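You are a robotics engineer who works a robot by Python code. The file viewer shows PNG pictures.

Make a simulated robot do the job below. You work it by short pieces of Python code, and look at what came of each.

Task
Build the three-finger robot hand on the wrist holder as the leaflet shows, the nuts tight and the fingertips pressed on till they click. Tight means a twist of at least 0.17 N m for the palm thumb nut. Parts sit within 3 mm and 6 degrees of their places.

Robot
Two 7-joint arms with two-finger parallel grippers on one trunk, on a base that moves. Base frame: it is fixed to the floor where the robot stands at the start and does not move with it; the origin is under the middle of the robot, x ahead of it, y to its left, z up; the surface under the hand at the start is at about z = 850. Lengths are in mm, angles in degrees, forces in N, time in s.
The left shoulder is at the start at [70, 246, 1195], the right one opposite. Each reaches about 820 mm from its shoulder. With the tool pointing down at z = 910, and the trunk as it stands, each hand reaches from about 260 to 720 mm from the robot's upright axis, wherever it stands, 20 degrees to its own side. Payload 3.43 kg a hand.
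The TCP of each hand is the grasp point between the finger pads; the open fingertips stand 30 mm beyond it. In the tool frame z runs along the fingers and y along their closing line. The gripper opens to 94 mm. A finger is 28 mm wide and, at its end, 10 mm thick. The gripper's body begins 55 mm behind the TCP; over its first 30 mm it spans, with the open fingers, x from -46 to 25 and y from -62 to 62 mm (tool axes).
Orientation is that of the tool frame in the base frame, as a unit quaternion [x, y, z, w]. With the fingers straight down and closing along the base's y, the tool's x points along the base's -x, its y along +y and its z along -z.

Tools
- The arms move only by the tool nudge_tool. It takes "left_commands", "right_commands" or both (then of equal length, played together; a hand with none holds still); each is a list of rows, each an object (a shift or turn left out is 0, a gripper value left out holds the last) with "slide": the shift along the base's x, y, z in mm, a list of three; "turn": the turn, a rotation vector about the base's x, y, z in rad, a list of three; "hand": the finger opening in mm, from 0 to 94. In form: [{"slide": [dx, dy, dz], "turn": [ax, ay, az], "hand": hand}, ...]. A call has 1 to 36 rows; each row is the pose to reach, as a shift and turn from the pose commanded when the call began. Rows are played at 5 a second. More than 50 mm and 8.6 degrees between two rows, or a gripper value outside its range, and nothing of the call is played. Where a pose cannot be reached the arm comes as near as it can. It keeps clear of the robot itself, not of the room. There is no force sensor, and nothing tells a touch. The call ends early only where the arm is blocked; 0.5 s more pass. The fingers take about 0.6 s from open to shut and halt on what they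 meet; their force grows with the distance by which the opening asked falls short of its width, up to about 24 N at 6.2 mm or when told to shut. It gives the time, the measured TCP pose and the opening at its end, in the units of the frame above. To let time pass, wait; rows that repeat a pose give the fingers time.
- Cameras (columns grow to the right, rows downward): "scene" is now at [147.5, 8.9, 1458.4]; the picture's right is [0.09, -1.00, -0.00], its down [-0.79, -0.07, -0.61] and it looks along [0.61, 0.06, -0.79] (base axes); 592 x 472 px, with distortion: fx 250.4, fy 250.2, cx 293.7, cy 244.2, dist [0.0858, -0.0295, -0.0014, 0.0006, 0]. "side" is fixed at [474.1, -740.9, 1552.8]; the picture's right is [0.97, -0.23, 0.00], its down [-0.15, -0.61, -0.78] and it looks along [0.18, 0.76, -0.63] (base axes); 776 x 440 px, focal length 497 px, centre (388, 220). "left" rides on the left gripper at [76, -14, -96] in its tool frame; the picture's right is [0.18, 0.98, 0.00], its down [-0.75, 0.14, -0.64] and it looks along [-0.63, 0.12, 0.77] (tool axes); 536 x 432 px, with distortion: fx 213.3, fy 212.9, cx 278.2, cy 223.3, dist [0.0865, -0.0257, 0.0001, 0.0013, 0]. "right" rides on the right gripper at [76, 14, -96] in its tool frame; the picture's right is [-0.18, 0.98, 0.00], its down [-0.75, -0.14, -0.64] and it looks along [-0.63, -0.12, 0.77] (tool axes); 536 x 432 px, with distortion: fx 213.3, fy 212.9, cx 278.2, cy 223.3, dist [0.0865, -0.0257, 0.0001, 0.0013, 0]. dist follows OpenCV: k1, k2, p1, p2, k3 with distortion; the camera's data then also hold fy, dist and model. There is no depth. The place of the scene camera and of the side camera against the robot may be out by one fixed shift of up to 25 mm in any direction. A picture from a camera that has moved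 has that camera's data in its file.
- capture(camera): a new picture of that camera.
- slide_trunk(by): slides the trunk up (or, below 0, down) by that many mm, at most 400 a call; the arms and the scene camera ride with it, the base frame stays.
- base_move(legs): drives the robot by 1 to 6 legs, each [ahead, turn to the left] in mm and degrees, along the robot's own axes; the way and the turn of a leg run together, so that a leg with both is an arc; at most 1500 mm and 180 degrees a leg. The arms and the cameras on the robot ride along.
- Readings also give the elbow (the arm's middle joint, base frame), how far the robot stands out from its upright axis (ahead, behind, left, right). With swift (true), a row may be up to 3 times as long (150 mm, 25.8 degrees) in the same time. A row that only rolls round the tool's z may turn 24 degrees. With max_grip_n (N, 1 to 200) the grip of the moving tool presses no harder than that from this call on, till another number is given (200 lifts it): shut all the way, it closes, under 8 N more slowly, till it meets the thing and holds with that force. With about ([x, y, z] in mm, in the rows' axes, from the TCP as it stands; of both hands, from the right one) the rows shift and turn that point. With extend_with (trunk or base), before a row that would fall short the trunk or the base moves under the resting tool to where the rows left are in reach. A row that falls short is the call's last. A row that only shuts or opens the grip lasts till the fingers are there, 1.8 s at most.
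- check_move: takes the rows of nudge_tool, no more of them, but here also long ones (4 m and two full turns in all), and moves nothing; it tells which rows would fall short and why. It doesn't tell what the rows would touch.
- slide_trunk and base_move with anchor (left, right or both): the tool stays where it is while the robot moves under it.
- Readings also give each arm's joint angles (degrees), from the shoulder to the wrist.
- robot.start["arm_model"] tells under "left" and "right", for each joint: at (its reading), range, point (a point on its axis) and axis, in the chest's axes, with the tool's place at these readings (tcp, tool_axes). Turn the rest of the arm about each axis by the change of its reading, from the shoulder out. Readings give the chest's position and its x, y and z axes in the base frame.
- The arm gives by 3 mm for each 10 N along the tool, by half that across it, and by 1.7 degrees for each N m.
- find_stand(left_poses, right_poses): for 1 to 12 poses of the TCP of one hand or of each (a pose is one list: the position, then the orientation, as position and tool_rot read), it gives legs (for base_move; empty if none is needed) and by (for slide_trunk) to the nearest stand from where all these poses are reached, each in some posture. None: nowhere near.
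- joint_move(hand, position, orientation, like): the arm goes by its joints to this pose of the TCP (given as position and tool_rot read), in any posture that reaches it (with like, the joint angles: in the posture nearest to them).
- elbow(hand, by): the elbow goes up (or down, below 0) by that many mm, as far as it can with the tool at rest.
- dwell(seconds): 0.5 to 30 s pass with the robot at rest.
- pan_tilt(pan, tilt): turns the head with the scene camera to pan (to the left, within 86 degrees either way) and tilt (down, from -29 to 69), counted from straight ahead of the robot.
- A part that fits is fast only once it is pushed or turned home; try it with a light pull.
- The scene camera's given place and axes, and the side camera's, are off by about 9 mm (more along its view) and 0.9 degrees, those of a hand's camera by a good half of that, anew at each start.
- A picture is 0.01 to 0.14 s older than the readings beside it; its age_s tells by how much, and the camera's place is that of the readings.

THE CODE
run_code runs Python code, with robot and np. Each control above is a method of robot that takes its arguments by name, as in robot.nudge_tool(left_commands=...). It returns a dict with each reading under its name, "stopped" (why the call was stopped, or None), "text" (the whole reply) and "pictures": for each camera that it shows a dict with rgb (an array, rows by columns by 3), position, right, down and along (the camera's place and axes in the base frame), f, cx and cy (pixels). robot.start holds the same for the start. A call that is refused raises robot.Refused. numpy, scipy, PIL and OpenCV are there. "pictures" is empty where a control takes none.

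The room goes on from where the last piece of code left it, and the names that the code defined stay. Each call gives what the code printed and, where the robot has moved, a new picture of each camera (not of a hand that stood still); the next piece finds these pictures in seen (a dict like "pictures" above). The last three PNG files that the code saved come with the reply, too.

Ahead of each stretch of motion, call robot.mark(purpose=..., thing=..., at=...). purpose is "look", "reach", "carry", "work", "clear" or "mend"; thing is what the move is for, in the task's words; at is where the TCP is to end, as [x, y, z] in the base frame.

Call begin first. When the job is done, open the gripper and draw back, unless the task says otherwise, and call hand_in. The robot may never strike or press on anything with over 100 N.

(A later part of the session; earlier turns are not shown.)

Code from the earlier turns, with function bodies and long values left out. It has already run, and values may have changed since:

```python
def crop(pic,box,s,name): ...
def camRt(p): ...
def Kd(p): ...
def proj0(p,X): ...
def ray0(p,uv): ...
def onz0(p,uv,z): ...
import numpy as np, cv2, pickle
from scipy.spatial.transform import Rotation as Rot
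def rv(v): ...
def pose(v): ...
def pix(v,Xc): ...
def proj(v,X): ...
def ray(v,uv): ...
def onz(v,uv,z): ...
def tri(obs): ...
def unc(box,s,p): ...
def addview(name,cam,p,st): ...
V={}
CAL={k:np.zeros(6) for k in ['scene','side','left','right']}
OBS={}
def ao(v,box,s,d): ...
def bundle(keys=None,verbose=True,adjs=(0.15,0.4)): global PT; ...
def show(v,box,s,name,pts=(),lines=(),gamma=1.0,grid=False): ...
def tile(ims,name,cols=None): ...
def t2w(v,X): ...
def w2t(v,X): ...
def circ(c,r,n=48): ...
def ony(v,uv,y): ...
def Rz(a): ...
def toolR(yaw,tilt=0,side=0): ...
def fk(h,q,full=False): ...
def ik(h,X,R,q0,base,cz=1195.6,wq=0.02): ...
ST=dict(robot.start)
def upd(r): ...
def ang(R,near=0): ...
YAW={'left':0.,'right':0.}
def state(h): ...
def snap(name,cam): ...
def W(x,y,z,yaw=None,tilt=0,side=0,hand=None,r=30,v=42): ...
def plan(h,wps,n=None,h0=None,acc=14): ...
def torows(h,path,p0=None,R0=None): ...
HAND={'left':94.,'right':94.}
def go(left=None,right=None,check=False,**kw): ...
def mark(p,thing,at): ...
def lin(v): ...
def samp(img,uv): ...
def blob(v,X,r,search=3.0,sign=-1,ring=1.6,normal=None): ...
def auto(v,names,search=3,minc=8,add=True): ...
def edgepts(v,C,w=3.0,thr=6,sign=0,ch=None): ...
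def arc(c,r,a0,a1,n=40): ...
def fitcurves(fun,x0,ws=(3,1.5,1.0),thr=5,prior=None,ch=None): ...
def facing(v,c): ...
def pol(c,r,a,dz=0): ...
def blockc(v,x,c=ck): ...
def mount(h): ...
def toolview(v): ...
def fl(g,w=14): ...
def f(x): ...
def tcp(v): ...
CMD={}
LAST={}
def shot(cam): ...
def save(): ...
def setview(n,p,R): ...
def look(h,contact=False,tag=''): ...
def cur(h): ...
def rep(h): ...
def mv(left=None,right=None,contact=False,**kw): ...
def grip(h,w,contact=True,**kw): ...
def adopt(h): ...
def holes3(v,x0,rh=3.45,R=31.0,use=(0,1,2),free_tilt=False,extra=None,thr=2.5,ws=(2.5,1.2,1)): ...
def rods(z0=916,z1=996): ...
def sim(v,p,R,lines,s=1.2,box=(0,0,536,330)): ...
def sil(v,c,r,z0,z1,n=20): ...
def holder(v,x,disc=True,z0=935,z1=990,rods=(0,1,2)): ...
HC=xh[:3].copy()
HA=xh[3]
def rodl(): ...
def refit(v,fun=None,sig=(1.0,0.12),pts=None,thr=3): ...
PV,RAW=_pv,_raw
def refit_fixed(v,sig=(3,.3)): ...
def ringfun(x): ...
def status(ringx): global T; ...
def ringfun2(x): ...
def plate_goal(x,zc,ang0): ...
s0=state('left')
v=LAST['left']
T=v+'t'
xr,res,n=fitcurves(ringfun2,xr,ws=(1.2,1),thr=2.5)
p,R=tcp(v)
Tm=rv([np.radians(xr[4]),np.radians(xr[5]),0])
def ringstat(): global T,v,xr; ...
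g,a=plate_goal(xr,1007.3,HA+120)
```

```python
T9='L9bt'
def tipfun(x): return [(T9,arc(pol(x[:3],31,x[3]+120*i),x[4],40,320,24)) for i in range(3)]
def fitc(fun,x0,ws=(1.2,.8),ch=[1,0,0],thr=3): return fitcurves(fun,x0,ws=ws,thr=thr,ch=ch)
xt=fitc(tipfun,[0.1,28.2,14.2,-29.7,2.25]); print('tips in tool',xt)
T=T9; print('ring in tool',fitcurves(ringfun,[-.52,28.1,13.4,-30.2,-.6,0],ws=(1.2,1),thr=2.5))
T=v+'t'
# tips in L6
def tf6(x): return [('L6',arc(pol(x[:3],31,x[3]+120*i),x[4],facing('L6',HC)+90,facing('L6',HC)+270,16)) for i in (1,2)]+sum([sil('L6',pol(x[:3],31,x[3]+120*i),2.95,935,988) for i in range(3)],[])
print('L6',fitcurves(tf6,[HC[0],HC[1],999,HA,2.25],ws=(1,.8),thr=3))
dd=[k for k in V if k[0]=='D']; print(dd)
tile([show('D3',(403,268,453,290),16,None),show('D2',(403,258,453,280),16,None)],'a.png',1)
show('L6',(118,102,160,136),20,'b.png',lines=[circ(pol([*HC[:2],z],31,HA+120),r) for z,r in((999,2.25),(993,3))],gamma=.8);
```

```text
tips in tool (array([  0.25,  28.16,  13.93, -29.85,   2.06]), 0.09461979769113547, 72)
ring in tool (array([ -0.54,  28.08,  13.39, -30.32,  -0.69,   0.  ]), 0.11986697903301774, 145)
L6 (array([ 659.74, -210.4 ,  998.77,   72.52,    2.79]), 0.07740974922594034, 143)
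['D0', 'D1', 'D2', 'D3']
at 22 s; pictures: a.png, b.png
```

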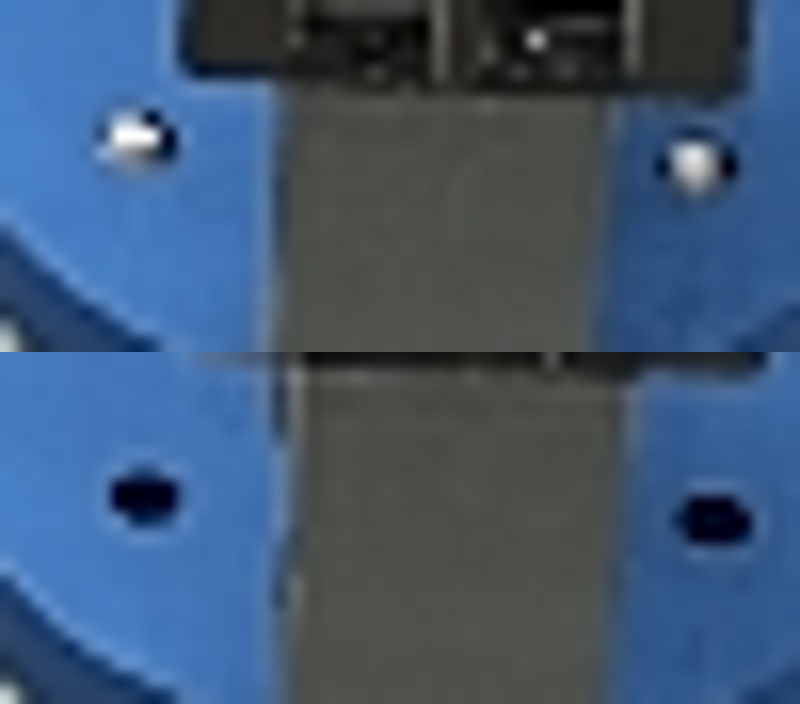

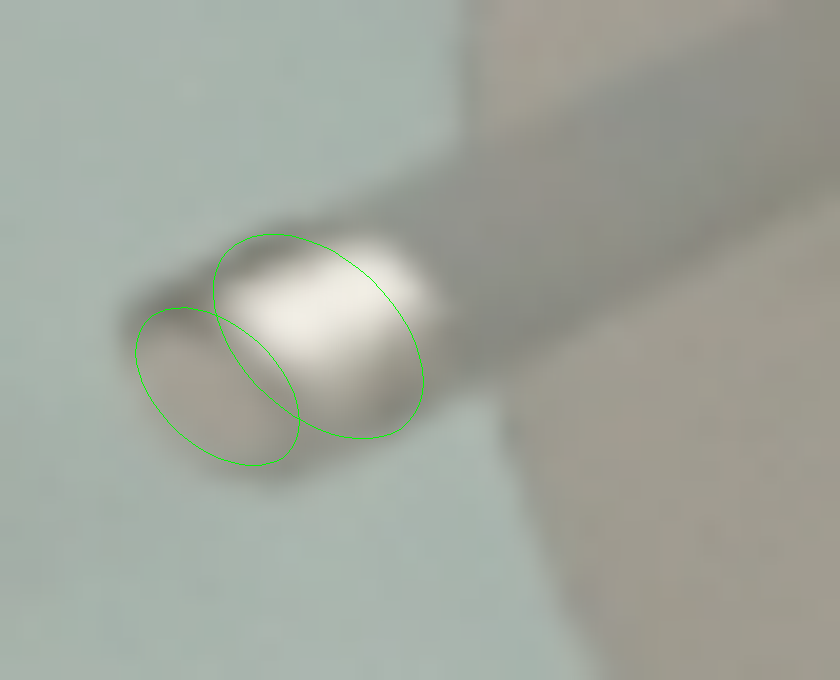

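```python
adopt('left')
g,a=plate_goal(xr,1008,HA+120); g=g+[-0.4,0.1,0]; print(g,a)
mv(left=[W(*g,*a,v=2)],contact=True)
ringstat()
```

```text
adopted [ 651.35 -236.97 1022.33  -17.54    0.7    -0.67]
[ 650.   -236.48 1021.55] [-17.56   0.9   -0.83]
L14  [ 650.   -236.48 1021.55  -17.56    0.9    -0.83] dev [ 0.45  0.48 -1.28] [-0.41 -0.46 -0.05] gap 38.9 q [116  -7  56  67 -27 -81  80] cz 1197.7 t 22.6
L14 adj [ 0.01 -0.03  0.12] [ 0.33 -0.91  1.11] sd [0.45 0.35 0.41] tcp [ 650.84 -236.74 1021.41] [-17.49   1.48  -1.08] res 0.57
[ -0.63  28.12  13.19 -30.07  -0.84   0.85] 0.12194095556484064 182
normal [-0.53  0.41]
hole-rod [array([   0.56,   -0.27, 1007.48]), array([   0.53,   -0.23, 1007.58]), array([   0.58,   -0.21, 1008.07])]
at 23 s; pictures: scene, side
```

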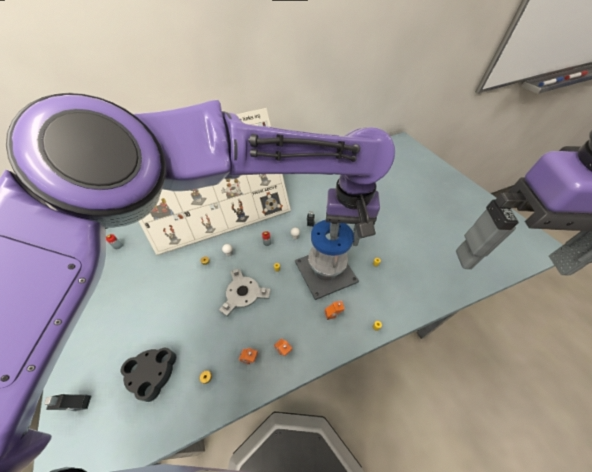

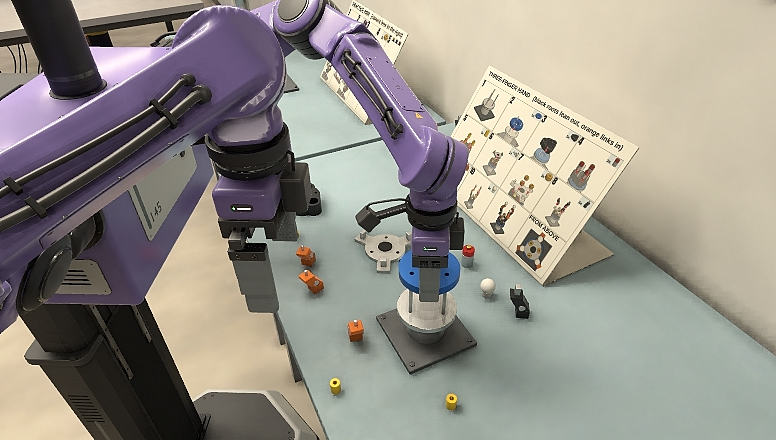

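```python
adopt('left')
g,a=plate_goal(xr,1007,HA+120); g=g+[-0.7,0.7,0]; print(g,a)
mv(left=[W(*g,*a,r=.5,v=2),W(g[0],g[1],g[2]-13,*a,v=3)],contact=True)
xr=np.array(xr); ringstat()
```

```text
adopted [ 650.84 -236.74 1021.41  -17.49    1.48   -1.08]
[ 649.68 -235.9  1020.59] [-17.55   0.85  -0.84]
L15  [ 649.68 -235.9  1007.59  -17.55    0.85   -0.84] dev [-0.3  -1.28 11.44] [ 0.23 -0.06 -0.03] gap 38.9 q [115  -8  56  66 -26 -82  80] cz 1198.6 t 24.2
L15 adj [0.12 0.12 0.06] [ 0.55  0.57 -0.23] sd [0.47 0.36 0.47] tcp [ 649.74 -236.33 1018.61] [-17.52   0.69  -0.53] res 0.51
[ -0.69  28.14  13.12 -30.03  -0.86   1.12] 0.11398230352112546 180
normal [ 0.3  -0.45]
hole-rod [array([  -0.6 ,    0.36, 1005.35]), array([  -0.59,    0.35, 1005.42]), array([  -0.61,    0.35, 1004.95])]
at 24 s; pictures: scene, side
```

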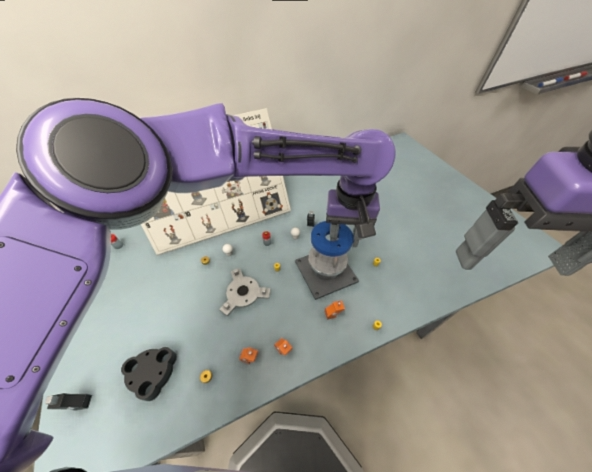

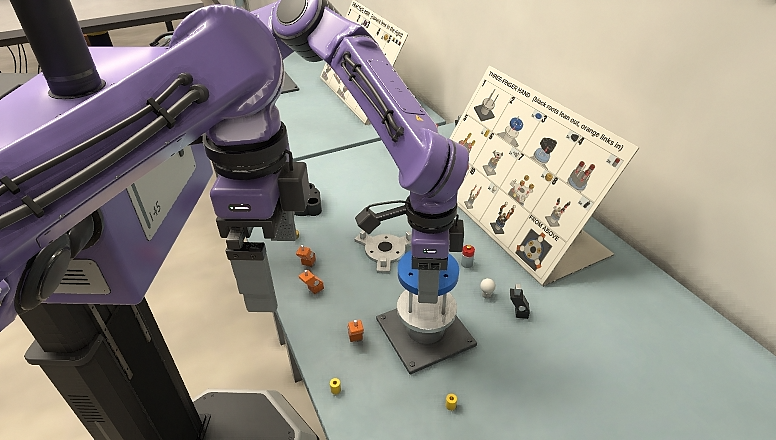

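```python
s0=state('left')
mv(left=[W(s0[0],s0[1],s0[2]+11.5,*s0[3:],r=.5,v=6),W(s0[0]+0.6,s0[1]-0.3,s0[2]+13,*s0[3:],v=2)],contact=True)
ringstat()
```

```text
L16  [ 650.28 -236.2  1020.59  -17.55    0.85   -0.84] dev [-0.19 -0.14  0.04] [ 0.11 -0.01 -0.04] gap 39.2 q [116  -7  56  67 -26 -82  80] cz 1197.6 t 25.2
L16 adj [0.02 0.1  0.08] [-0.18 -0.25 -0.44] sd [0.47 0.35 0.43] tcp [ 649.76 -236.45 1020.04] [-17.51   0.72  -0.74] res 0.5
[ -0.72  28.13  13.11 -30.01  -0.91   1.17] 0.12245263515080121 183
normal [ 0.38 -0.29]
hole-rod [array([  -0.58,    0.18, 1006.74]), array([  -0.56,    0.16, 1006.67]), array([  -0.59,    0.16, 1006.32])]
at 25 s; pictures: scene, side
```

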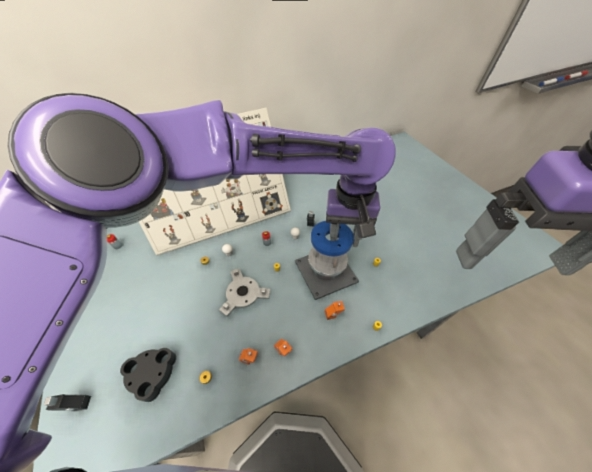

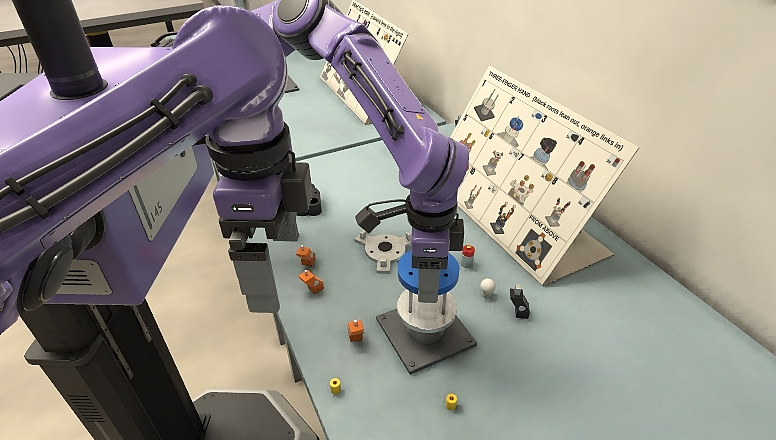

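```python
s0=state('left')
mv(left=[W(s0[0]+0.7,s0[1]-0.2,s0[2],*s0[3:],v=2)],contact=True)
ringstat()
```

```text
L17  [ 650.98 -236.4  1020.59  -17.55    0.85   -0.84] dev [ 0.29 -0.68 -0.83] [ 0.18  0.09 -0.01] gap 39.2 q [116  -8  55  66 -26 -82  79] cz 1197.7 t 26.3
L17 adj [-0.03  0.03 -0.01] [-0.46 -0.15  0.1 ] sd [0.45 0.34 0.42] tcp [ 650.76 -237.29 1019.82] [-17.58   0.69  -0.73] res 0.51
[ -0.71  28.12  13.1  -30.    -0.91   1.19] 0.12257779779199754 182
normal [ 0.42 -0.32]
hole-rod [array([   0.42,   -0.63, 1006.56]), array([   0.49,   -0.7 , 1006.46]), array([   0.39,   -0.72, 1006.09])]
at 26 s; pictures: scene, side
```

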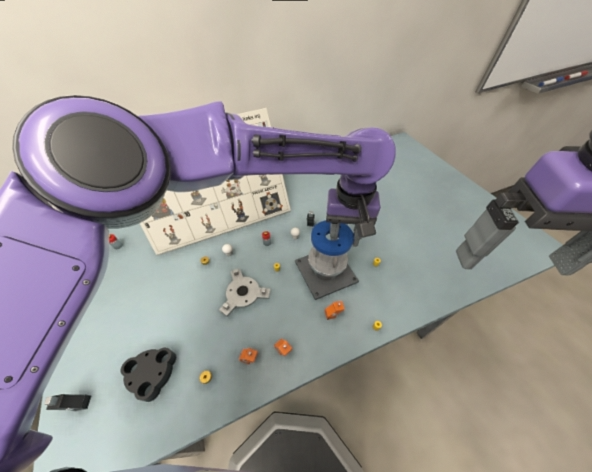

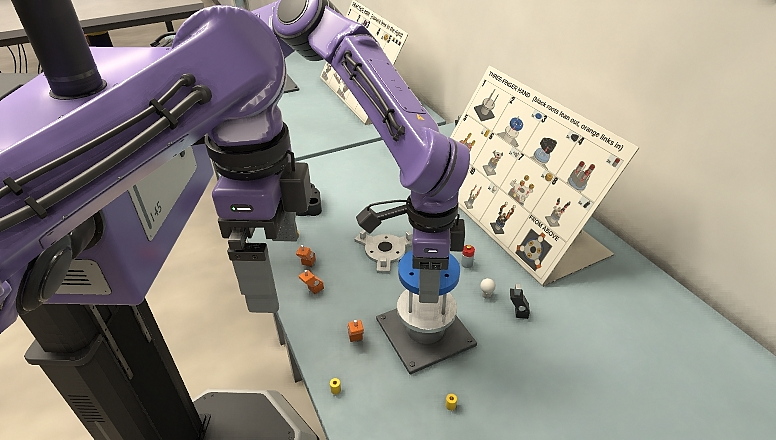

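```python
lib9=r'''
def play(h,path,contact=True,**kw):
    path=np.array(path,float); r=upd(robot.nudge_tool(**{h+'_commands':torows(h,path)},**kw))
    e=path[-1]; CMD[h]=(e[:3].copy(),toolR(*e[3:6])); YAW[h]=e[3]; HAND[h]=e[6]; PV[h]=np.hypot(PV[h],[.3,.05]); look(h,contact); return r
def spiral(h,c,a,z0,z1,r0,r1,n=16,per=7,ph=0,dy=0):
    t=np.arange(n); f=t/(n-1); r=r0+(r1-r0)*f; th=ph+2*np.pi*t/per
    return np.c_[c[0]+r*np.cos(th),c[1]+r*np.sin(th),z0+(z1-z0)*f,a[0]+dy*np.sin(2*np.pi*t/4.6)*(1-f),np.full(n,a[1]),np.full(n,a[2]),np.full(n,HAND[h])]
'''
open('lib9.py','w').write(lib9); exec(lib9)
s0=state('left'); cc=s0[:2]+[-0.35,0.35]
mark('work','blue ring',[cc[0],cc[1],1015])
play('left',spiral('left',cc,[-17.55,1.1,-1.0],1018.6,1015.3,1.2,0.2,n=18,ph=2.2))
ringstat()
```

```text
L18  [ 650.67 -236.24 1015.3   -17.55    1.1    -1.  ] dev [ 0.98 -0.2  -0.28] [0.39 0.24 0.04] gap 39.2 q [115  -8  55  66 -26 -81  79] cz 1197.7 t 29.9
L18 adj [-0.01  0.07  0.  ] [-0.2  -0.05  0.39] sd [0.44 0.34 0.44] tcp [ 651.34 -236.5  1015.32] [-17.51   0.69  -0.73] res 0.52
[ -0.74  28.14  13.17 -29.99  -0.92   1.14] 0.12329773332438264 180
normal [ 0.37 -0.31]
hole-rod [array([   1.02,    0.14, 1001.96]), array([   1.04,    0.12, 1001.91]), array([   1.  ,    0.11, 1001.55])]
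at 30 s; pictures: scene, left, side
```

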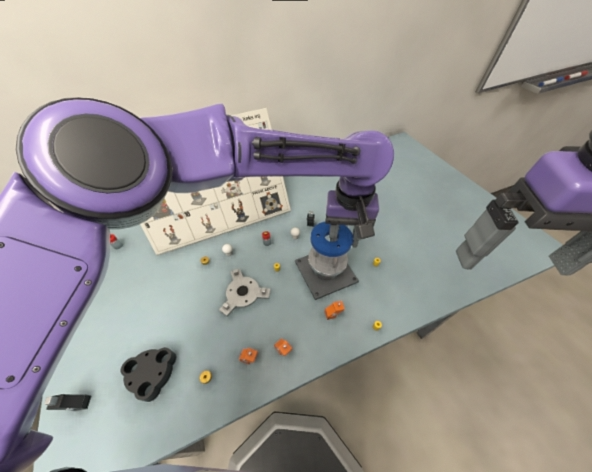

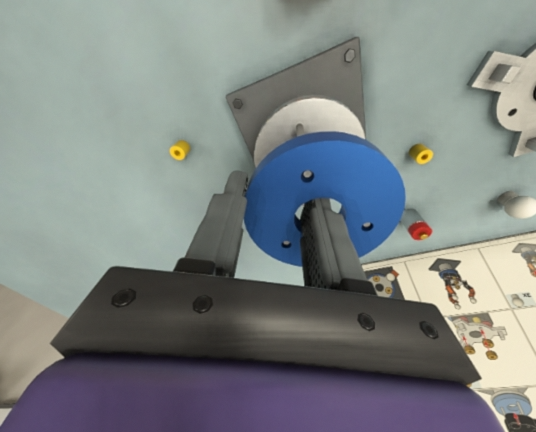

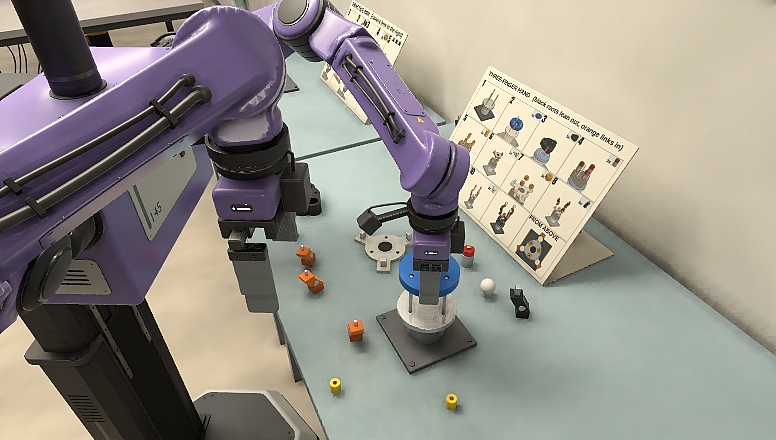

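```python
s0=state('left')
mark('carry','blue ring',[s0[0],s0[1],948])
mv(left=[W(s0[0],s0[1],s0[2]-11,*s0[3:],v=3)],contact=True)
v=LAST['left']; T=v+'t'
print(fitcurves(lambda x:ringfun(x)[3:],xr,ws=(2,1.2,1),thr=2.5,prior=np.array([0,0,0,1,0,0])))
show(v,(250,130,410,280),6,'a.png',lines=rodl(),gamma=.8);
```

```text
L19  [ 650.67 -236.24 1004.3   -17.55    1.1    -1.  ] dev [ 1.35 -0.81 -0.75] [0.26 0.24 0.11] gap 39.2 q [114  -8  56  66 -28 -81  80] cz 1197.3 t 31.2
(array([ -0.68,  28.2 ,  13.15, -29.99,  -0.84,   1.1 ]), 0.10973272203685286, 117)
at 31 s; pictures: scene, left, side, a.png
```

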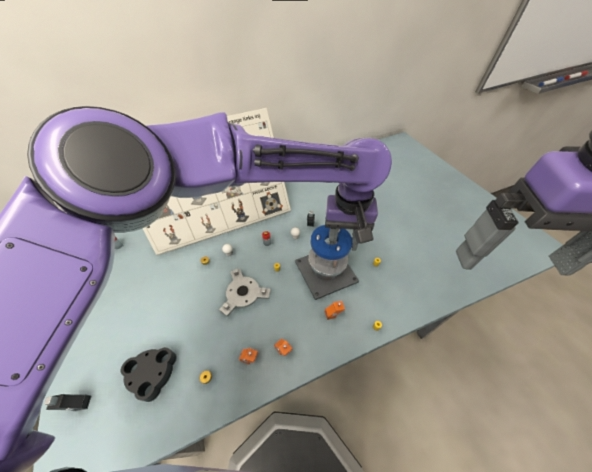

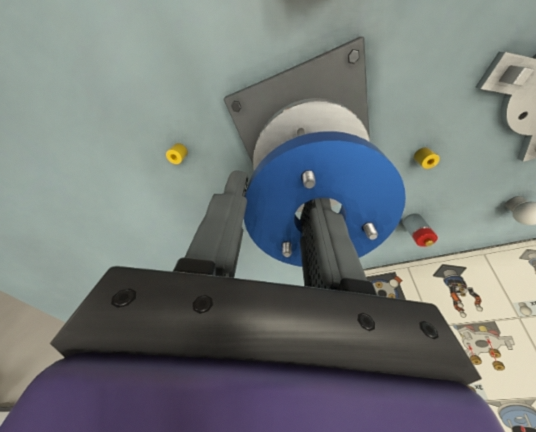

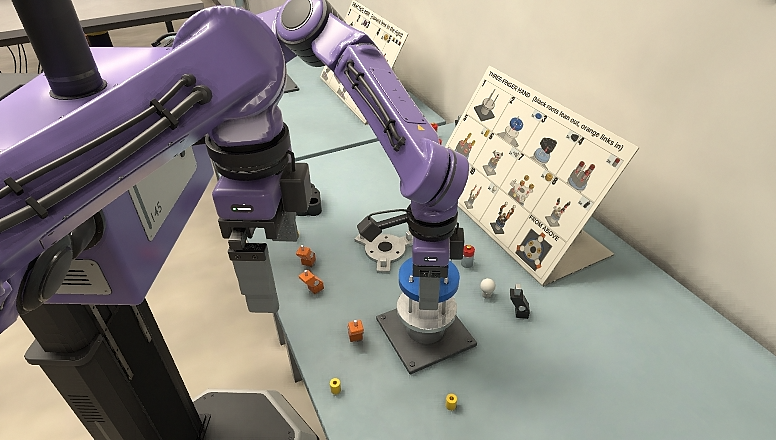

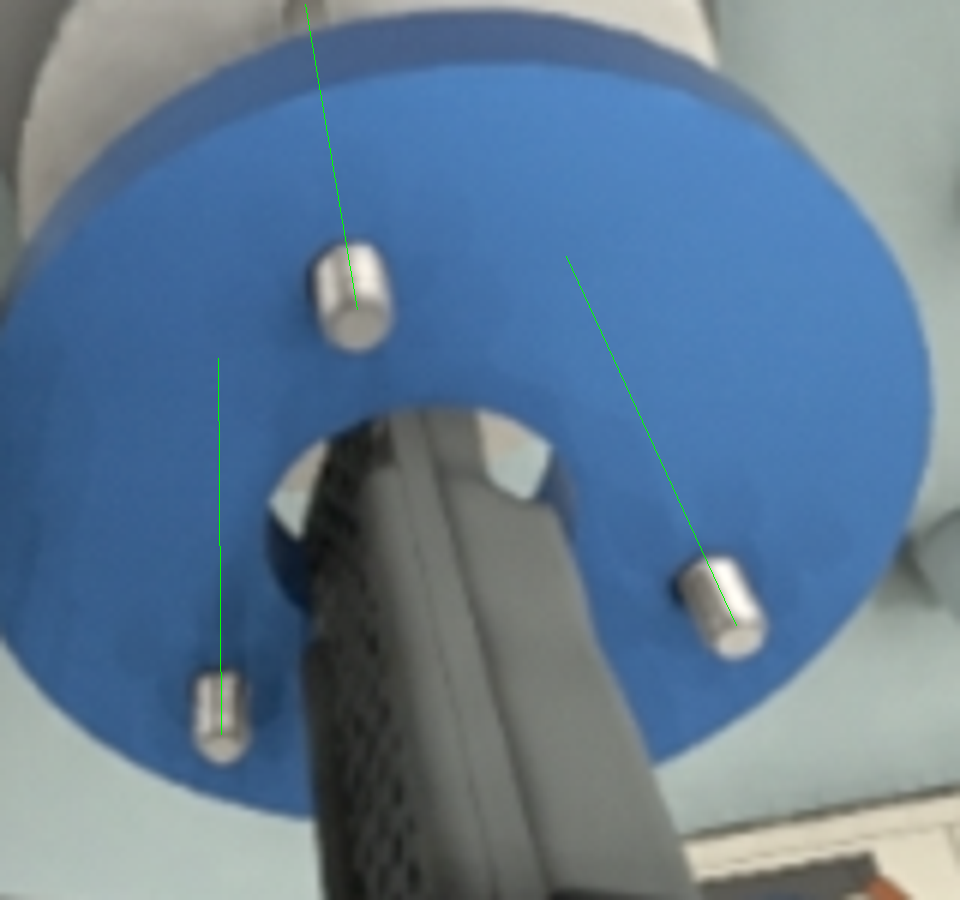

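```python
s0=state('left')
mv(left=[W(s0[0]-0.2,s0[1]+0.2,962,*s0[3:],r=3,v=9),W(s0[0]-0.2,s0[1]+0.2,950.5,*s0[3:],v=5)],contact=True)
v=LAST['left']; T=v+'t'
print(fitcurves(lambda x:ringfun(x)[3:],xr,ws=(2,1.2,1),thr=2.5,prior=np.array([0,0,0,1,0,0])))
```

```text
L20  [ 650.47 -236.04  950.5   -17.55    1.1    -1.  ] dev [0.32 0.17 0.35] [ 0.27 -0.18  0.05] gap 39.2 q [109 -10  52  66 -32 -74  78] cz 1197.4 t 33.1
(array([ -0.71,  28.04,  13.13, -29.99,  -0.98,   1.21]), 0.12492984994349803, 112)
at 33 s; pictures: scene, left, side
```

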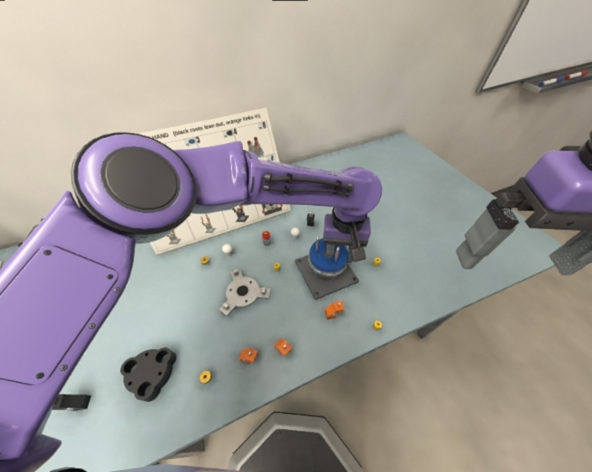

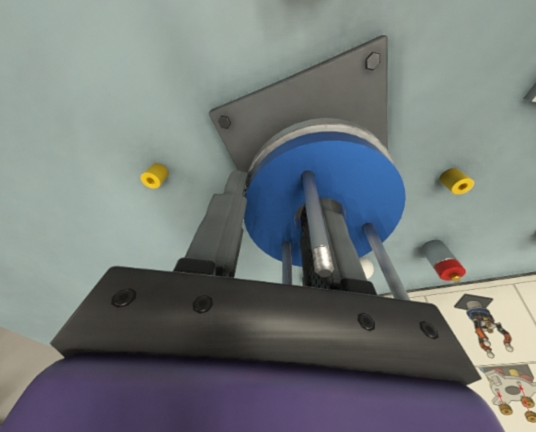

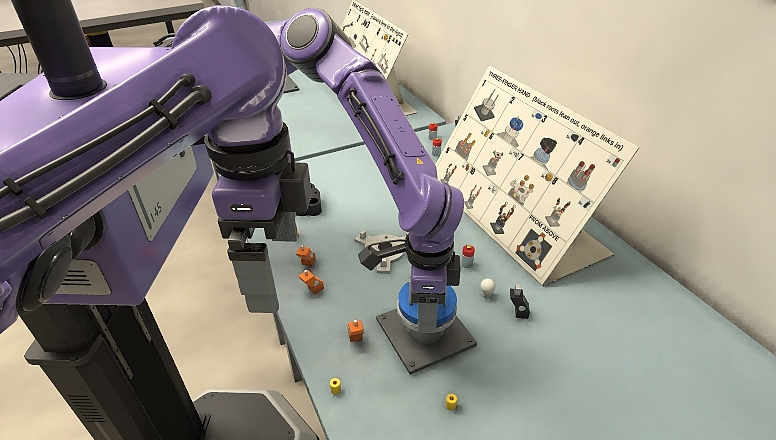

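```python
mark('clear','blue ring',[650.5,-236,1060])
grip('left',45.5)
v=LAST['left']; T=v+'t'
x=np.array(xr); x[2]=19; x[4:]=0
xq,res,n=fitcurves(lambda x:ringfun(x)[3:],x,ws=(4,2,1.2,1),thr=2.5,prior=np.array([0,0,0,1,0,0])); p,R=tcp(v); print(xq,res,n,p+R@xq[:3])
tile([show(v,(230,105,420,295),4,None,lines=rodl(),gamma=.8),show(v,(300,235,345,285),15,None)],'a.png')
```

```text
L21  [ 650.47 -236.04  950.5   -17.55    1.1    -1.  ] dev [-0.84 -1.3  -0.13] [-0.22 -0.08 -0.03] gap 44.5 q [109  -9  52  66 -32 -73  78] cz 1197.3 t 33.7
[ -0.61  28.97  17.81 -29.99  -1.11   1.76] 0.12004080579581128 110 [ 659.23 -210.4   931.98]
at 34 s; pictures: scene, left, side, a.png
```

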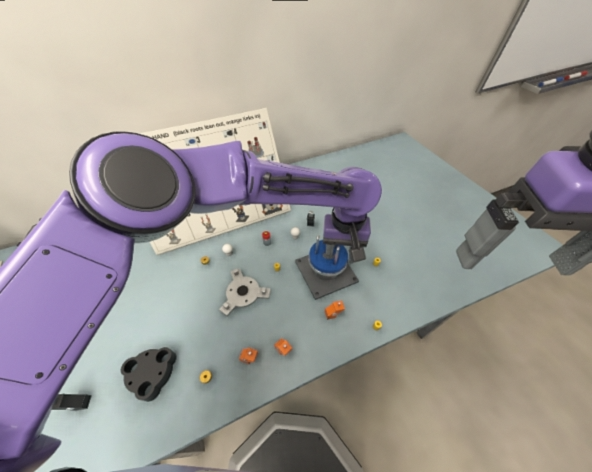

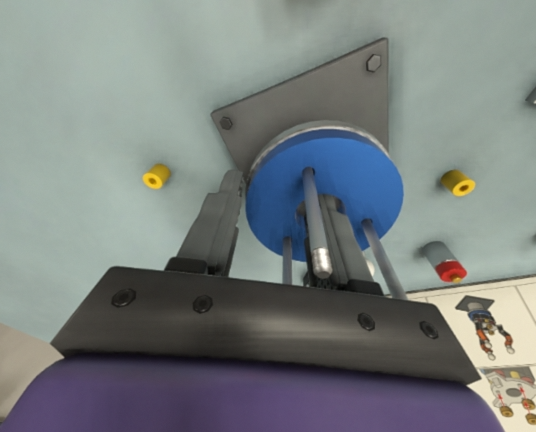

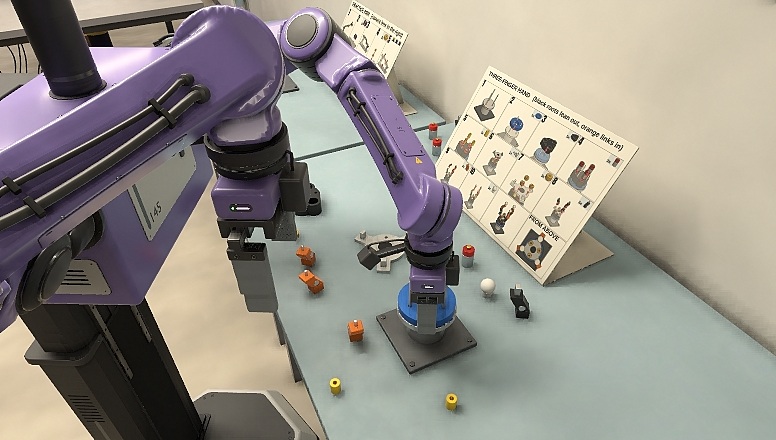

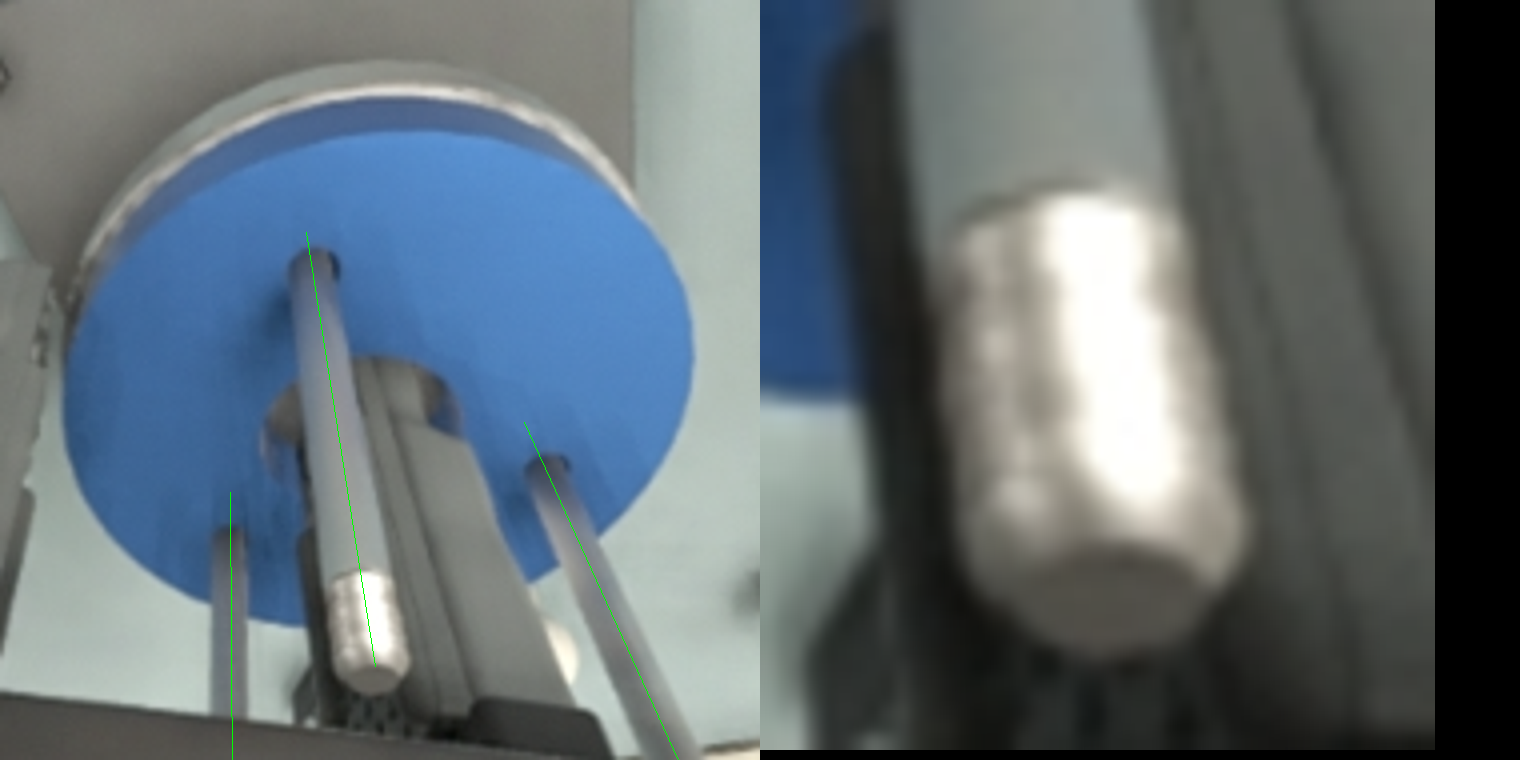

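```python
ck=(PT['k1']+PT['k2']+PT['k3'])/3; print(ck)
def blockc(v,x,z,parts=None):
    o=[]; cc=[x[0],x[1],z]
    for i in range(3):
        a=x[2]+120*i
        o+=[(v,arc(cc,x[3],a-28,a+28,15)),(v,arc(pol(cc,x[4],a+60),x[5],a+60-55,a+60+55,14)),(v,arc(pol(cc,x[4],a+60),x[6],0,350,24))]
    return o
x0=[ck[0],ck[1],6.3,42,35,17.5,13.2]
xb=fitcurves(lambda x:blockc('L0',x,ck[2]),x0,ws=(1.5,1),thr=3); print(xb)
xb2=fitcurves(lambda x:blockc('S1',x,ck[2]),x0,ws=(1.5,1),thr=2); print(xb2)
tile([show('L0',(280,0,360,90),7,None,lines=[C for _,C in blockc('L0',xb[0],ck[2])],gamma=0.7),show('L2',(0,0,170,95),5,None,lines=[C for _,C in blockc('L2',xb[0],ck[2])],gamma=0.6)],'a.png')
CMD['left']=(CMD['left'][0],CMD['left'][1])
gk=pol(ck,-11,6.3)
mv(left=[W(650.3,-236.3,1065,-17.5,r=25),W(560,20,1075,-5,hand=94,r=80),W(gk[0],gk[1],1000,6.3),W(gk[0],gk[1],885,6.3)],check=True);
```

```text
[491.24 214.31 878.25]
(array([491.33, 214.05,   6.21,  40.19,  33.85,  18.12,  12.42]), 0.130593706049531, 148)
(array([491.07, 214.06,   6.19,  39.75,  34.03,  17.68,  12.04]), 0.09698786770245961, 148)
20 rows; left hand would fall short: row 13, 14, 15, 16, 17, 18, 19, 20 (row 13: joint 4 at its end (1 is at the shoulder); short by 7.0 mm and 0.0 degrees; the last pose is in reach with the trunk moved by -300.0 mm; with extend_with the robot looks for a place from which the rows are in reach)
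at 34 s; pictures: scene, side, a.png
```

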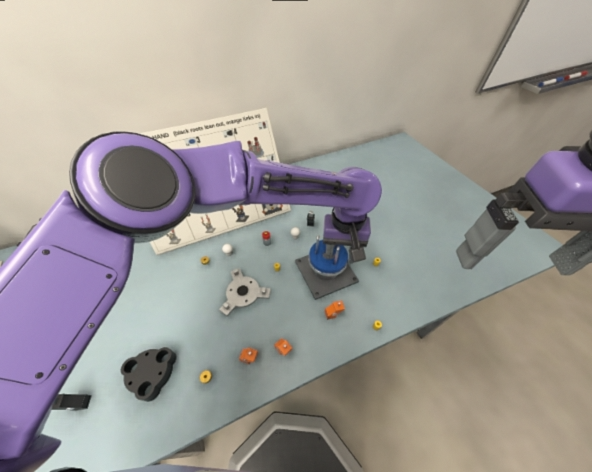

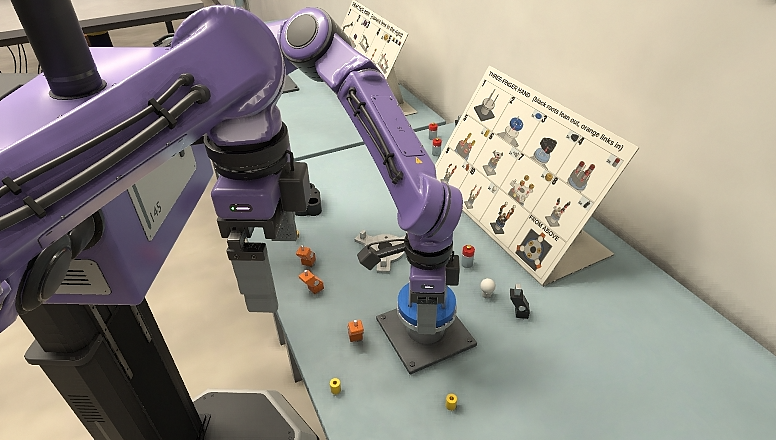

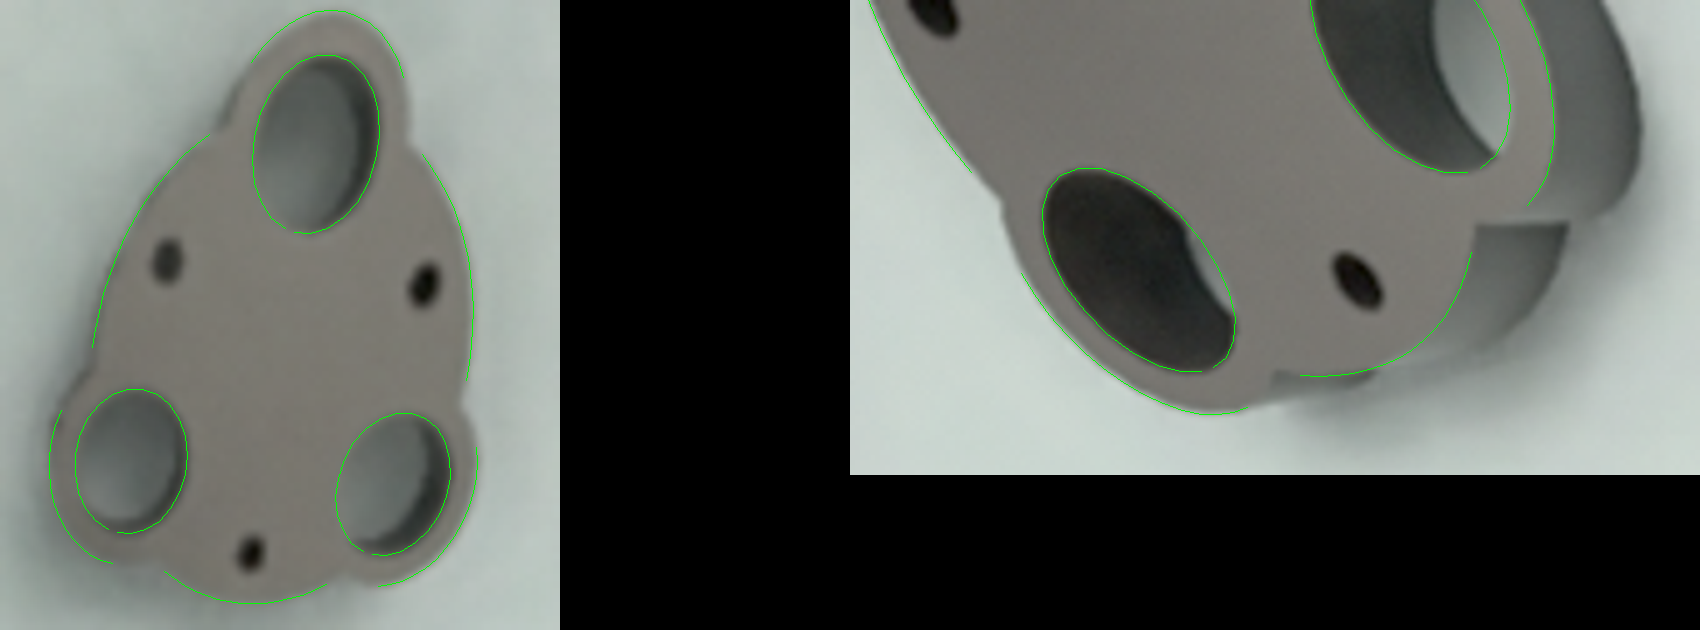

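```python
tile([show('D0',(0,270,200,440),4,None,gamma=.5),show('D1',(0,270,200,440),4,None,gamma=.5)],'a.png')
```

```text
at 34 s; pictures: a.png
```

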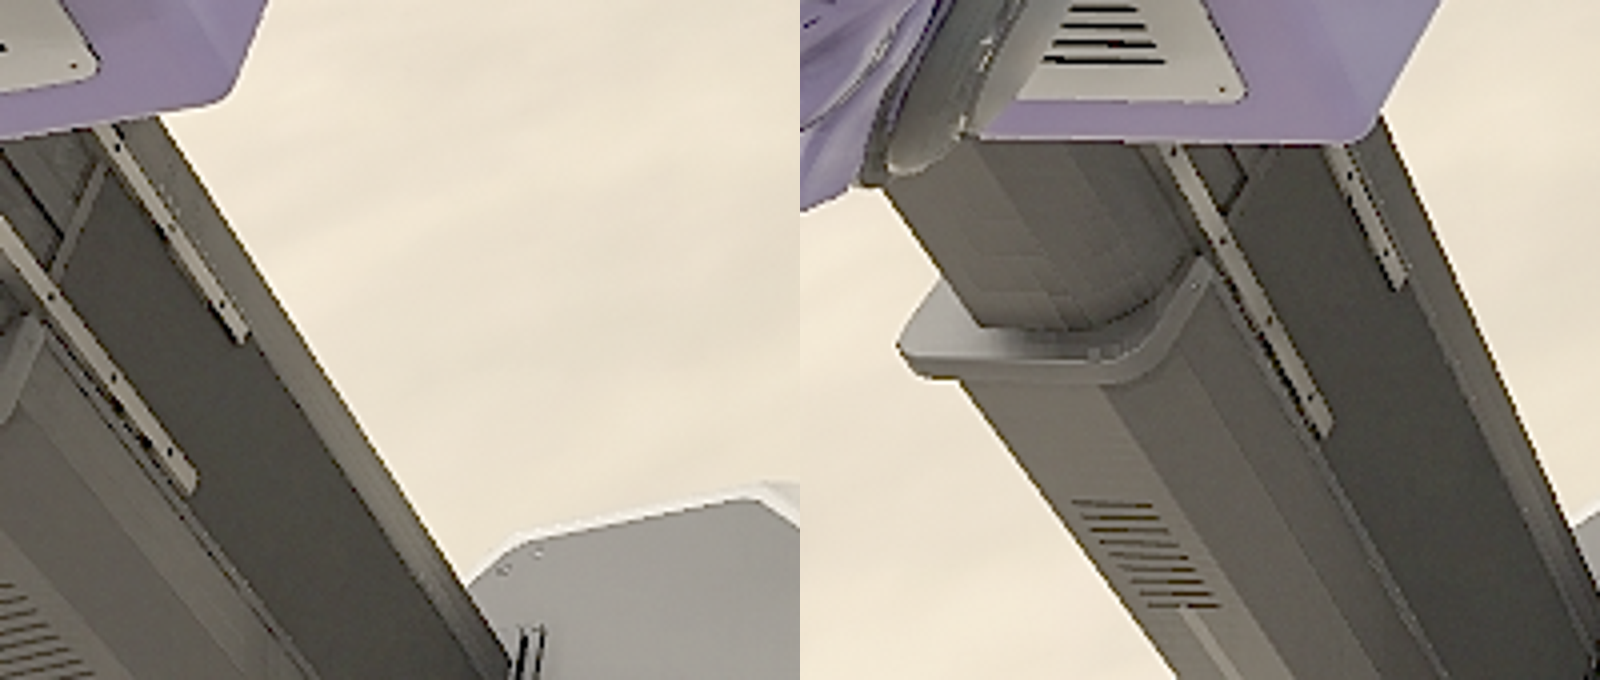

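```python
def inrobot(v,b):
    w=dict(V[v]); R,t=pose(V[v]); B=Rz(b[2]); c=CAL['side']; R0=B.T@R@rv(c[:3]).T; w['R']=R0; w['t']=B.T@(t-[b[0],b[1],0])-R0@c[3:]; V[v+'r']=w; return v+'r'
a=inrobot('D0',(0,0,0)); b=inrobot('D1',(165.2,-21.6,-15.1))
for p0,p1 in[((190,492),(522,434)),((242,340),(600,286)),((35,315),(403,258)),((228,98),(566,138))]:
    print(tri([(a,unc((0,270),4,p0)),(b,unc((0,270),4,p1))]))
print(onz(b,[unc((0,270),4,p) for p in[(340,360),(300,365),(100,345),(403,258)]],860))
```

```text
(array([-57.04, -47.57, 680.47]), array([-0.29, -0.13,  0.3 ,  0.18]))
(array([-58.35,  47.39, 676.27]), array([ 0.04,  0.02, -0.04, -0.02]))
(array([-52.65, -61.27, 836.23]), array([-0.16, -0.09,  0.16,  0.11]))
(array([ 125.15, -159.09, 1029.37]), array([ 0.05,  0.03, -0.05, -0.04]))
[[ -35.72 -131.89  860.  ]
 [ -51.03 -134.68  860.  ]
 [-139.85 -126.87  860.  ]
 [ -35.01  -79.55  860.  ]]
at 34 s; pictures: none, as the robot has not moved
```

```python
lib10=r'''
def rebase():
    for h in('left','right'):
        snap('tmp',h); pc,Rc=tcp('tmp'); w=V['tmp']
        R=rv(Rot.from_matrix(w['tR']@Rc.T).as_rotvec()/2)@Rc; p=(pc+w['tp'])/2
        # the filter then sees the same reading again: keep its weight honest
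        CMD[h]=(p,R); PV[h]=np.array([.7,.14]); look(h)
def drive(legs,**kw):
    b0=ST['robot x, y, heading'][2]; r=upd(robot.base_move(legs=legs,**kw)); print('base',ST['robot x, y, heading'])
    if not kw.get('anchor'):
        for h in YAW: YAW[h]+=ST['robot x, y, heading'][2]-b0
    rebase(); return r
def trunk(by,**kw):
    r=upd(robot.slide_trunk(by=by,**kw)); rebase(); return r
'''
open('lib10.py','w').write(lib10); exec(lib10)
for k in [k for k in OBS if k[0] in('L7','L8','L9b','L10','L11','L12','L13','L14','L15','L16','L17','L18')]: del OBS[k]
mv(left=[W(650.3,-236.3,1045,-17.5,r=20,v=30),W(640,-200,1075,-15,hand=60)])
v=LAST['left']; show(v,(170,40,400,250),4,'a.png',lines=rodl()+[circ([*HC[:2],932],48)]);
mark('reach','black motor block',[479.3,213,884])
drive([[0,22]])
gk=pol([491.2,214.1,878],-12,6.2)
mv(left=[W(540,160,1050,6.2,hand=94,r=70),W(gk[0],gk[1],975,6.2)],check=True);
```

```text
L22  [ 639.1  -198.94 1075.04  -15.3     0.06   -0.21] dev [-0.99  1.17  0.04] [-0.24 -0.01 -0.33] gap 59.9 q [124   0  58  77 -22 -86  84] cz 1197.2 t 35.8
base [166.6, -22.8, 6.8]
L23  [ 672.14  -10.37 1074.43    7.15    0.2     0.06] dev [0. 0. 0.] [0. 0. 0.] gap 59.9 q [124   0  57  76 -22 -86  85] cz 1196.8 t 37.6
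R3  [ 542.69 -221.7  1209.06    6.74    0.08    0.12] dev [0. 0. 0.] [-0.  0. -0.] gap 93.9 q [ 154   65   59  124   83  125 -168] cz 1196.8 t 37.6
11 rows; every row is in reach
at 38 s; pictures: scene, right, left, side, a.png
```

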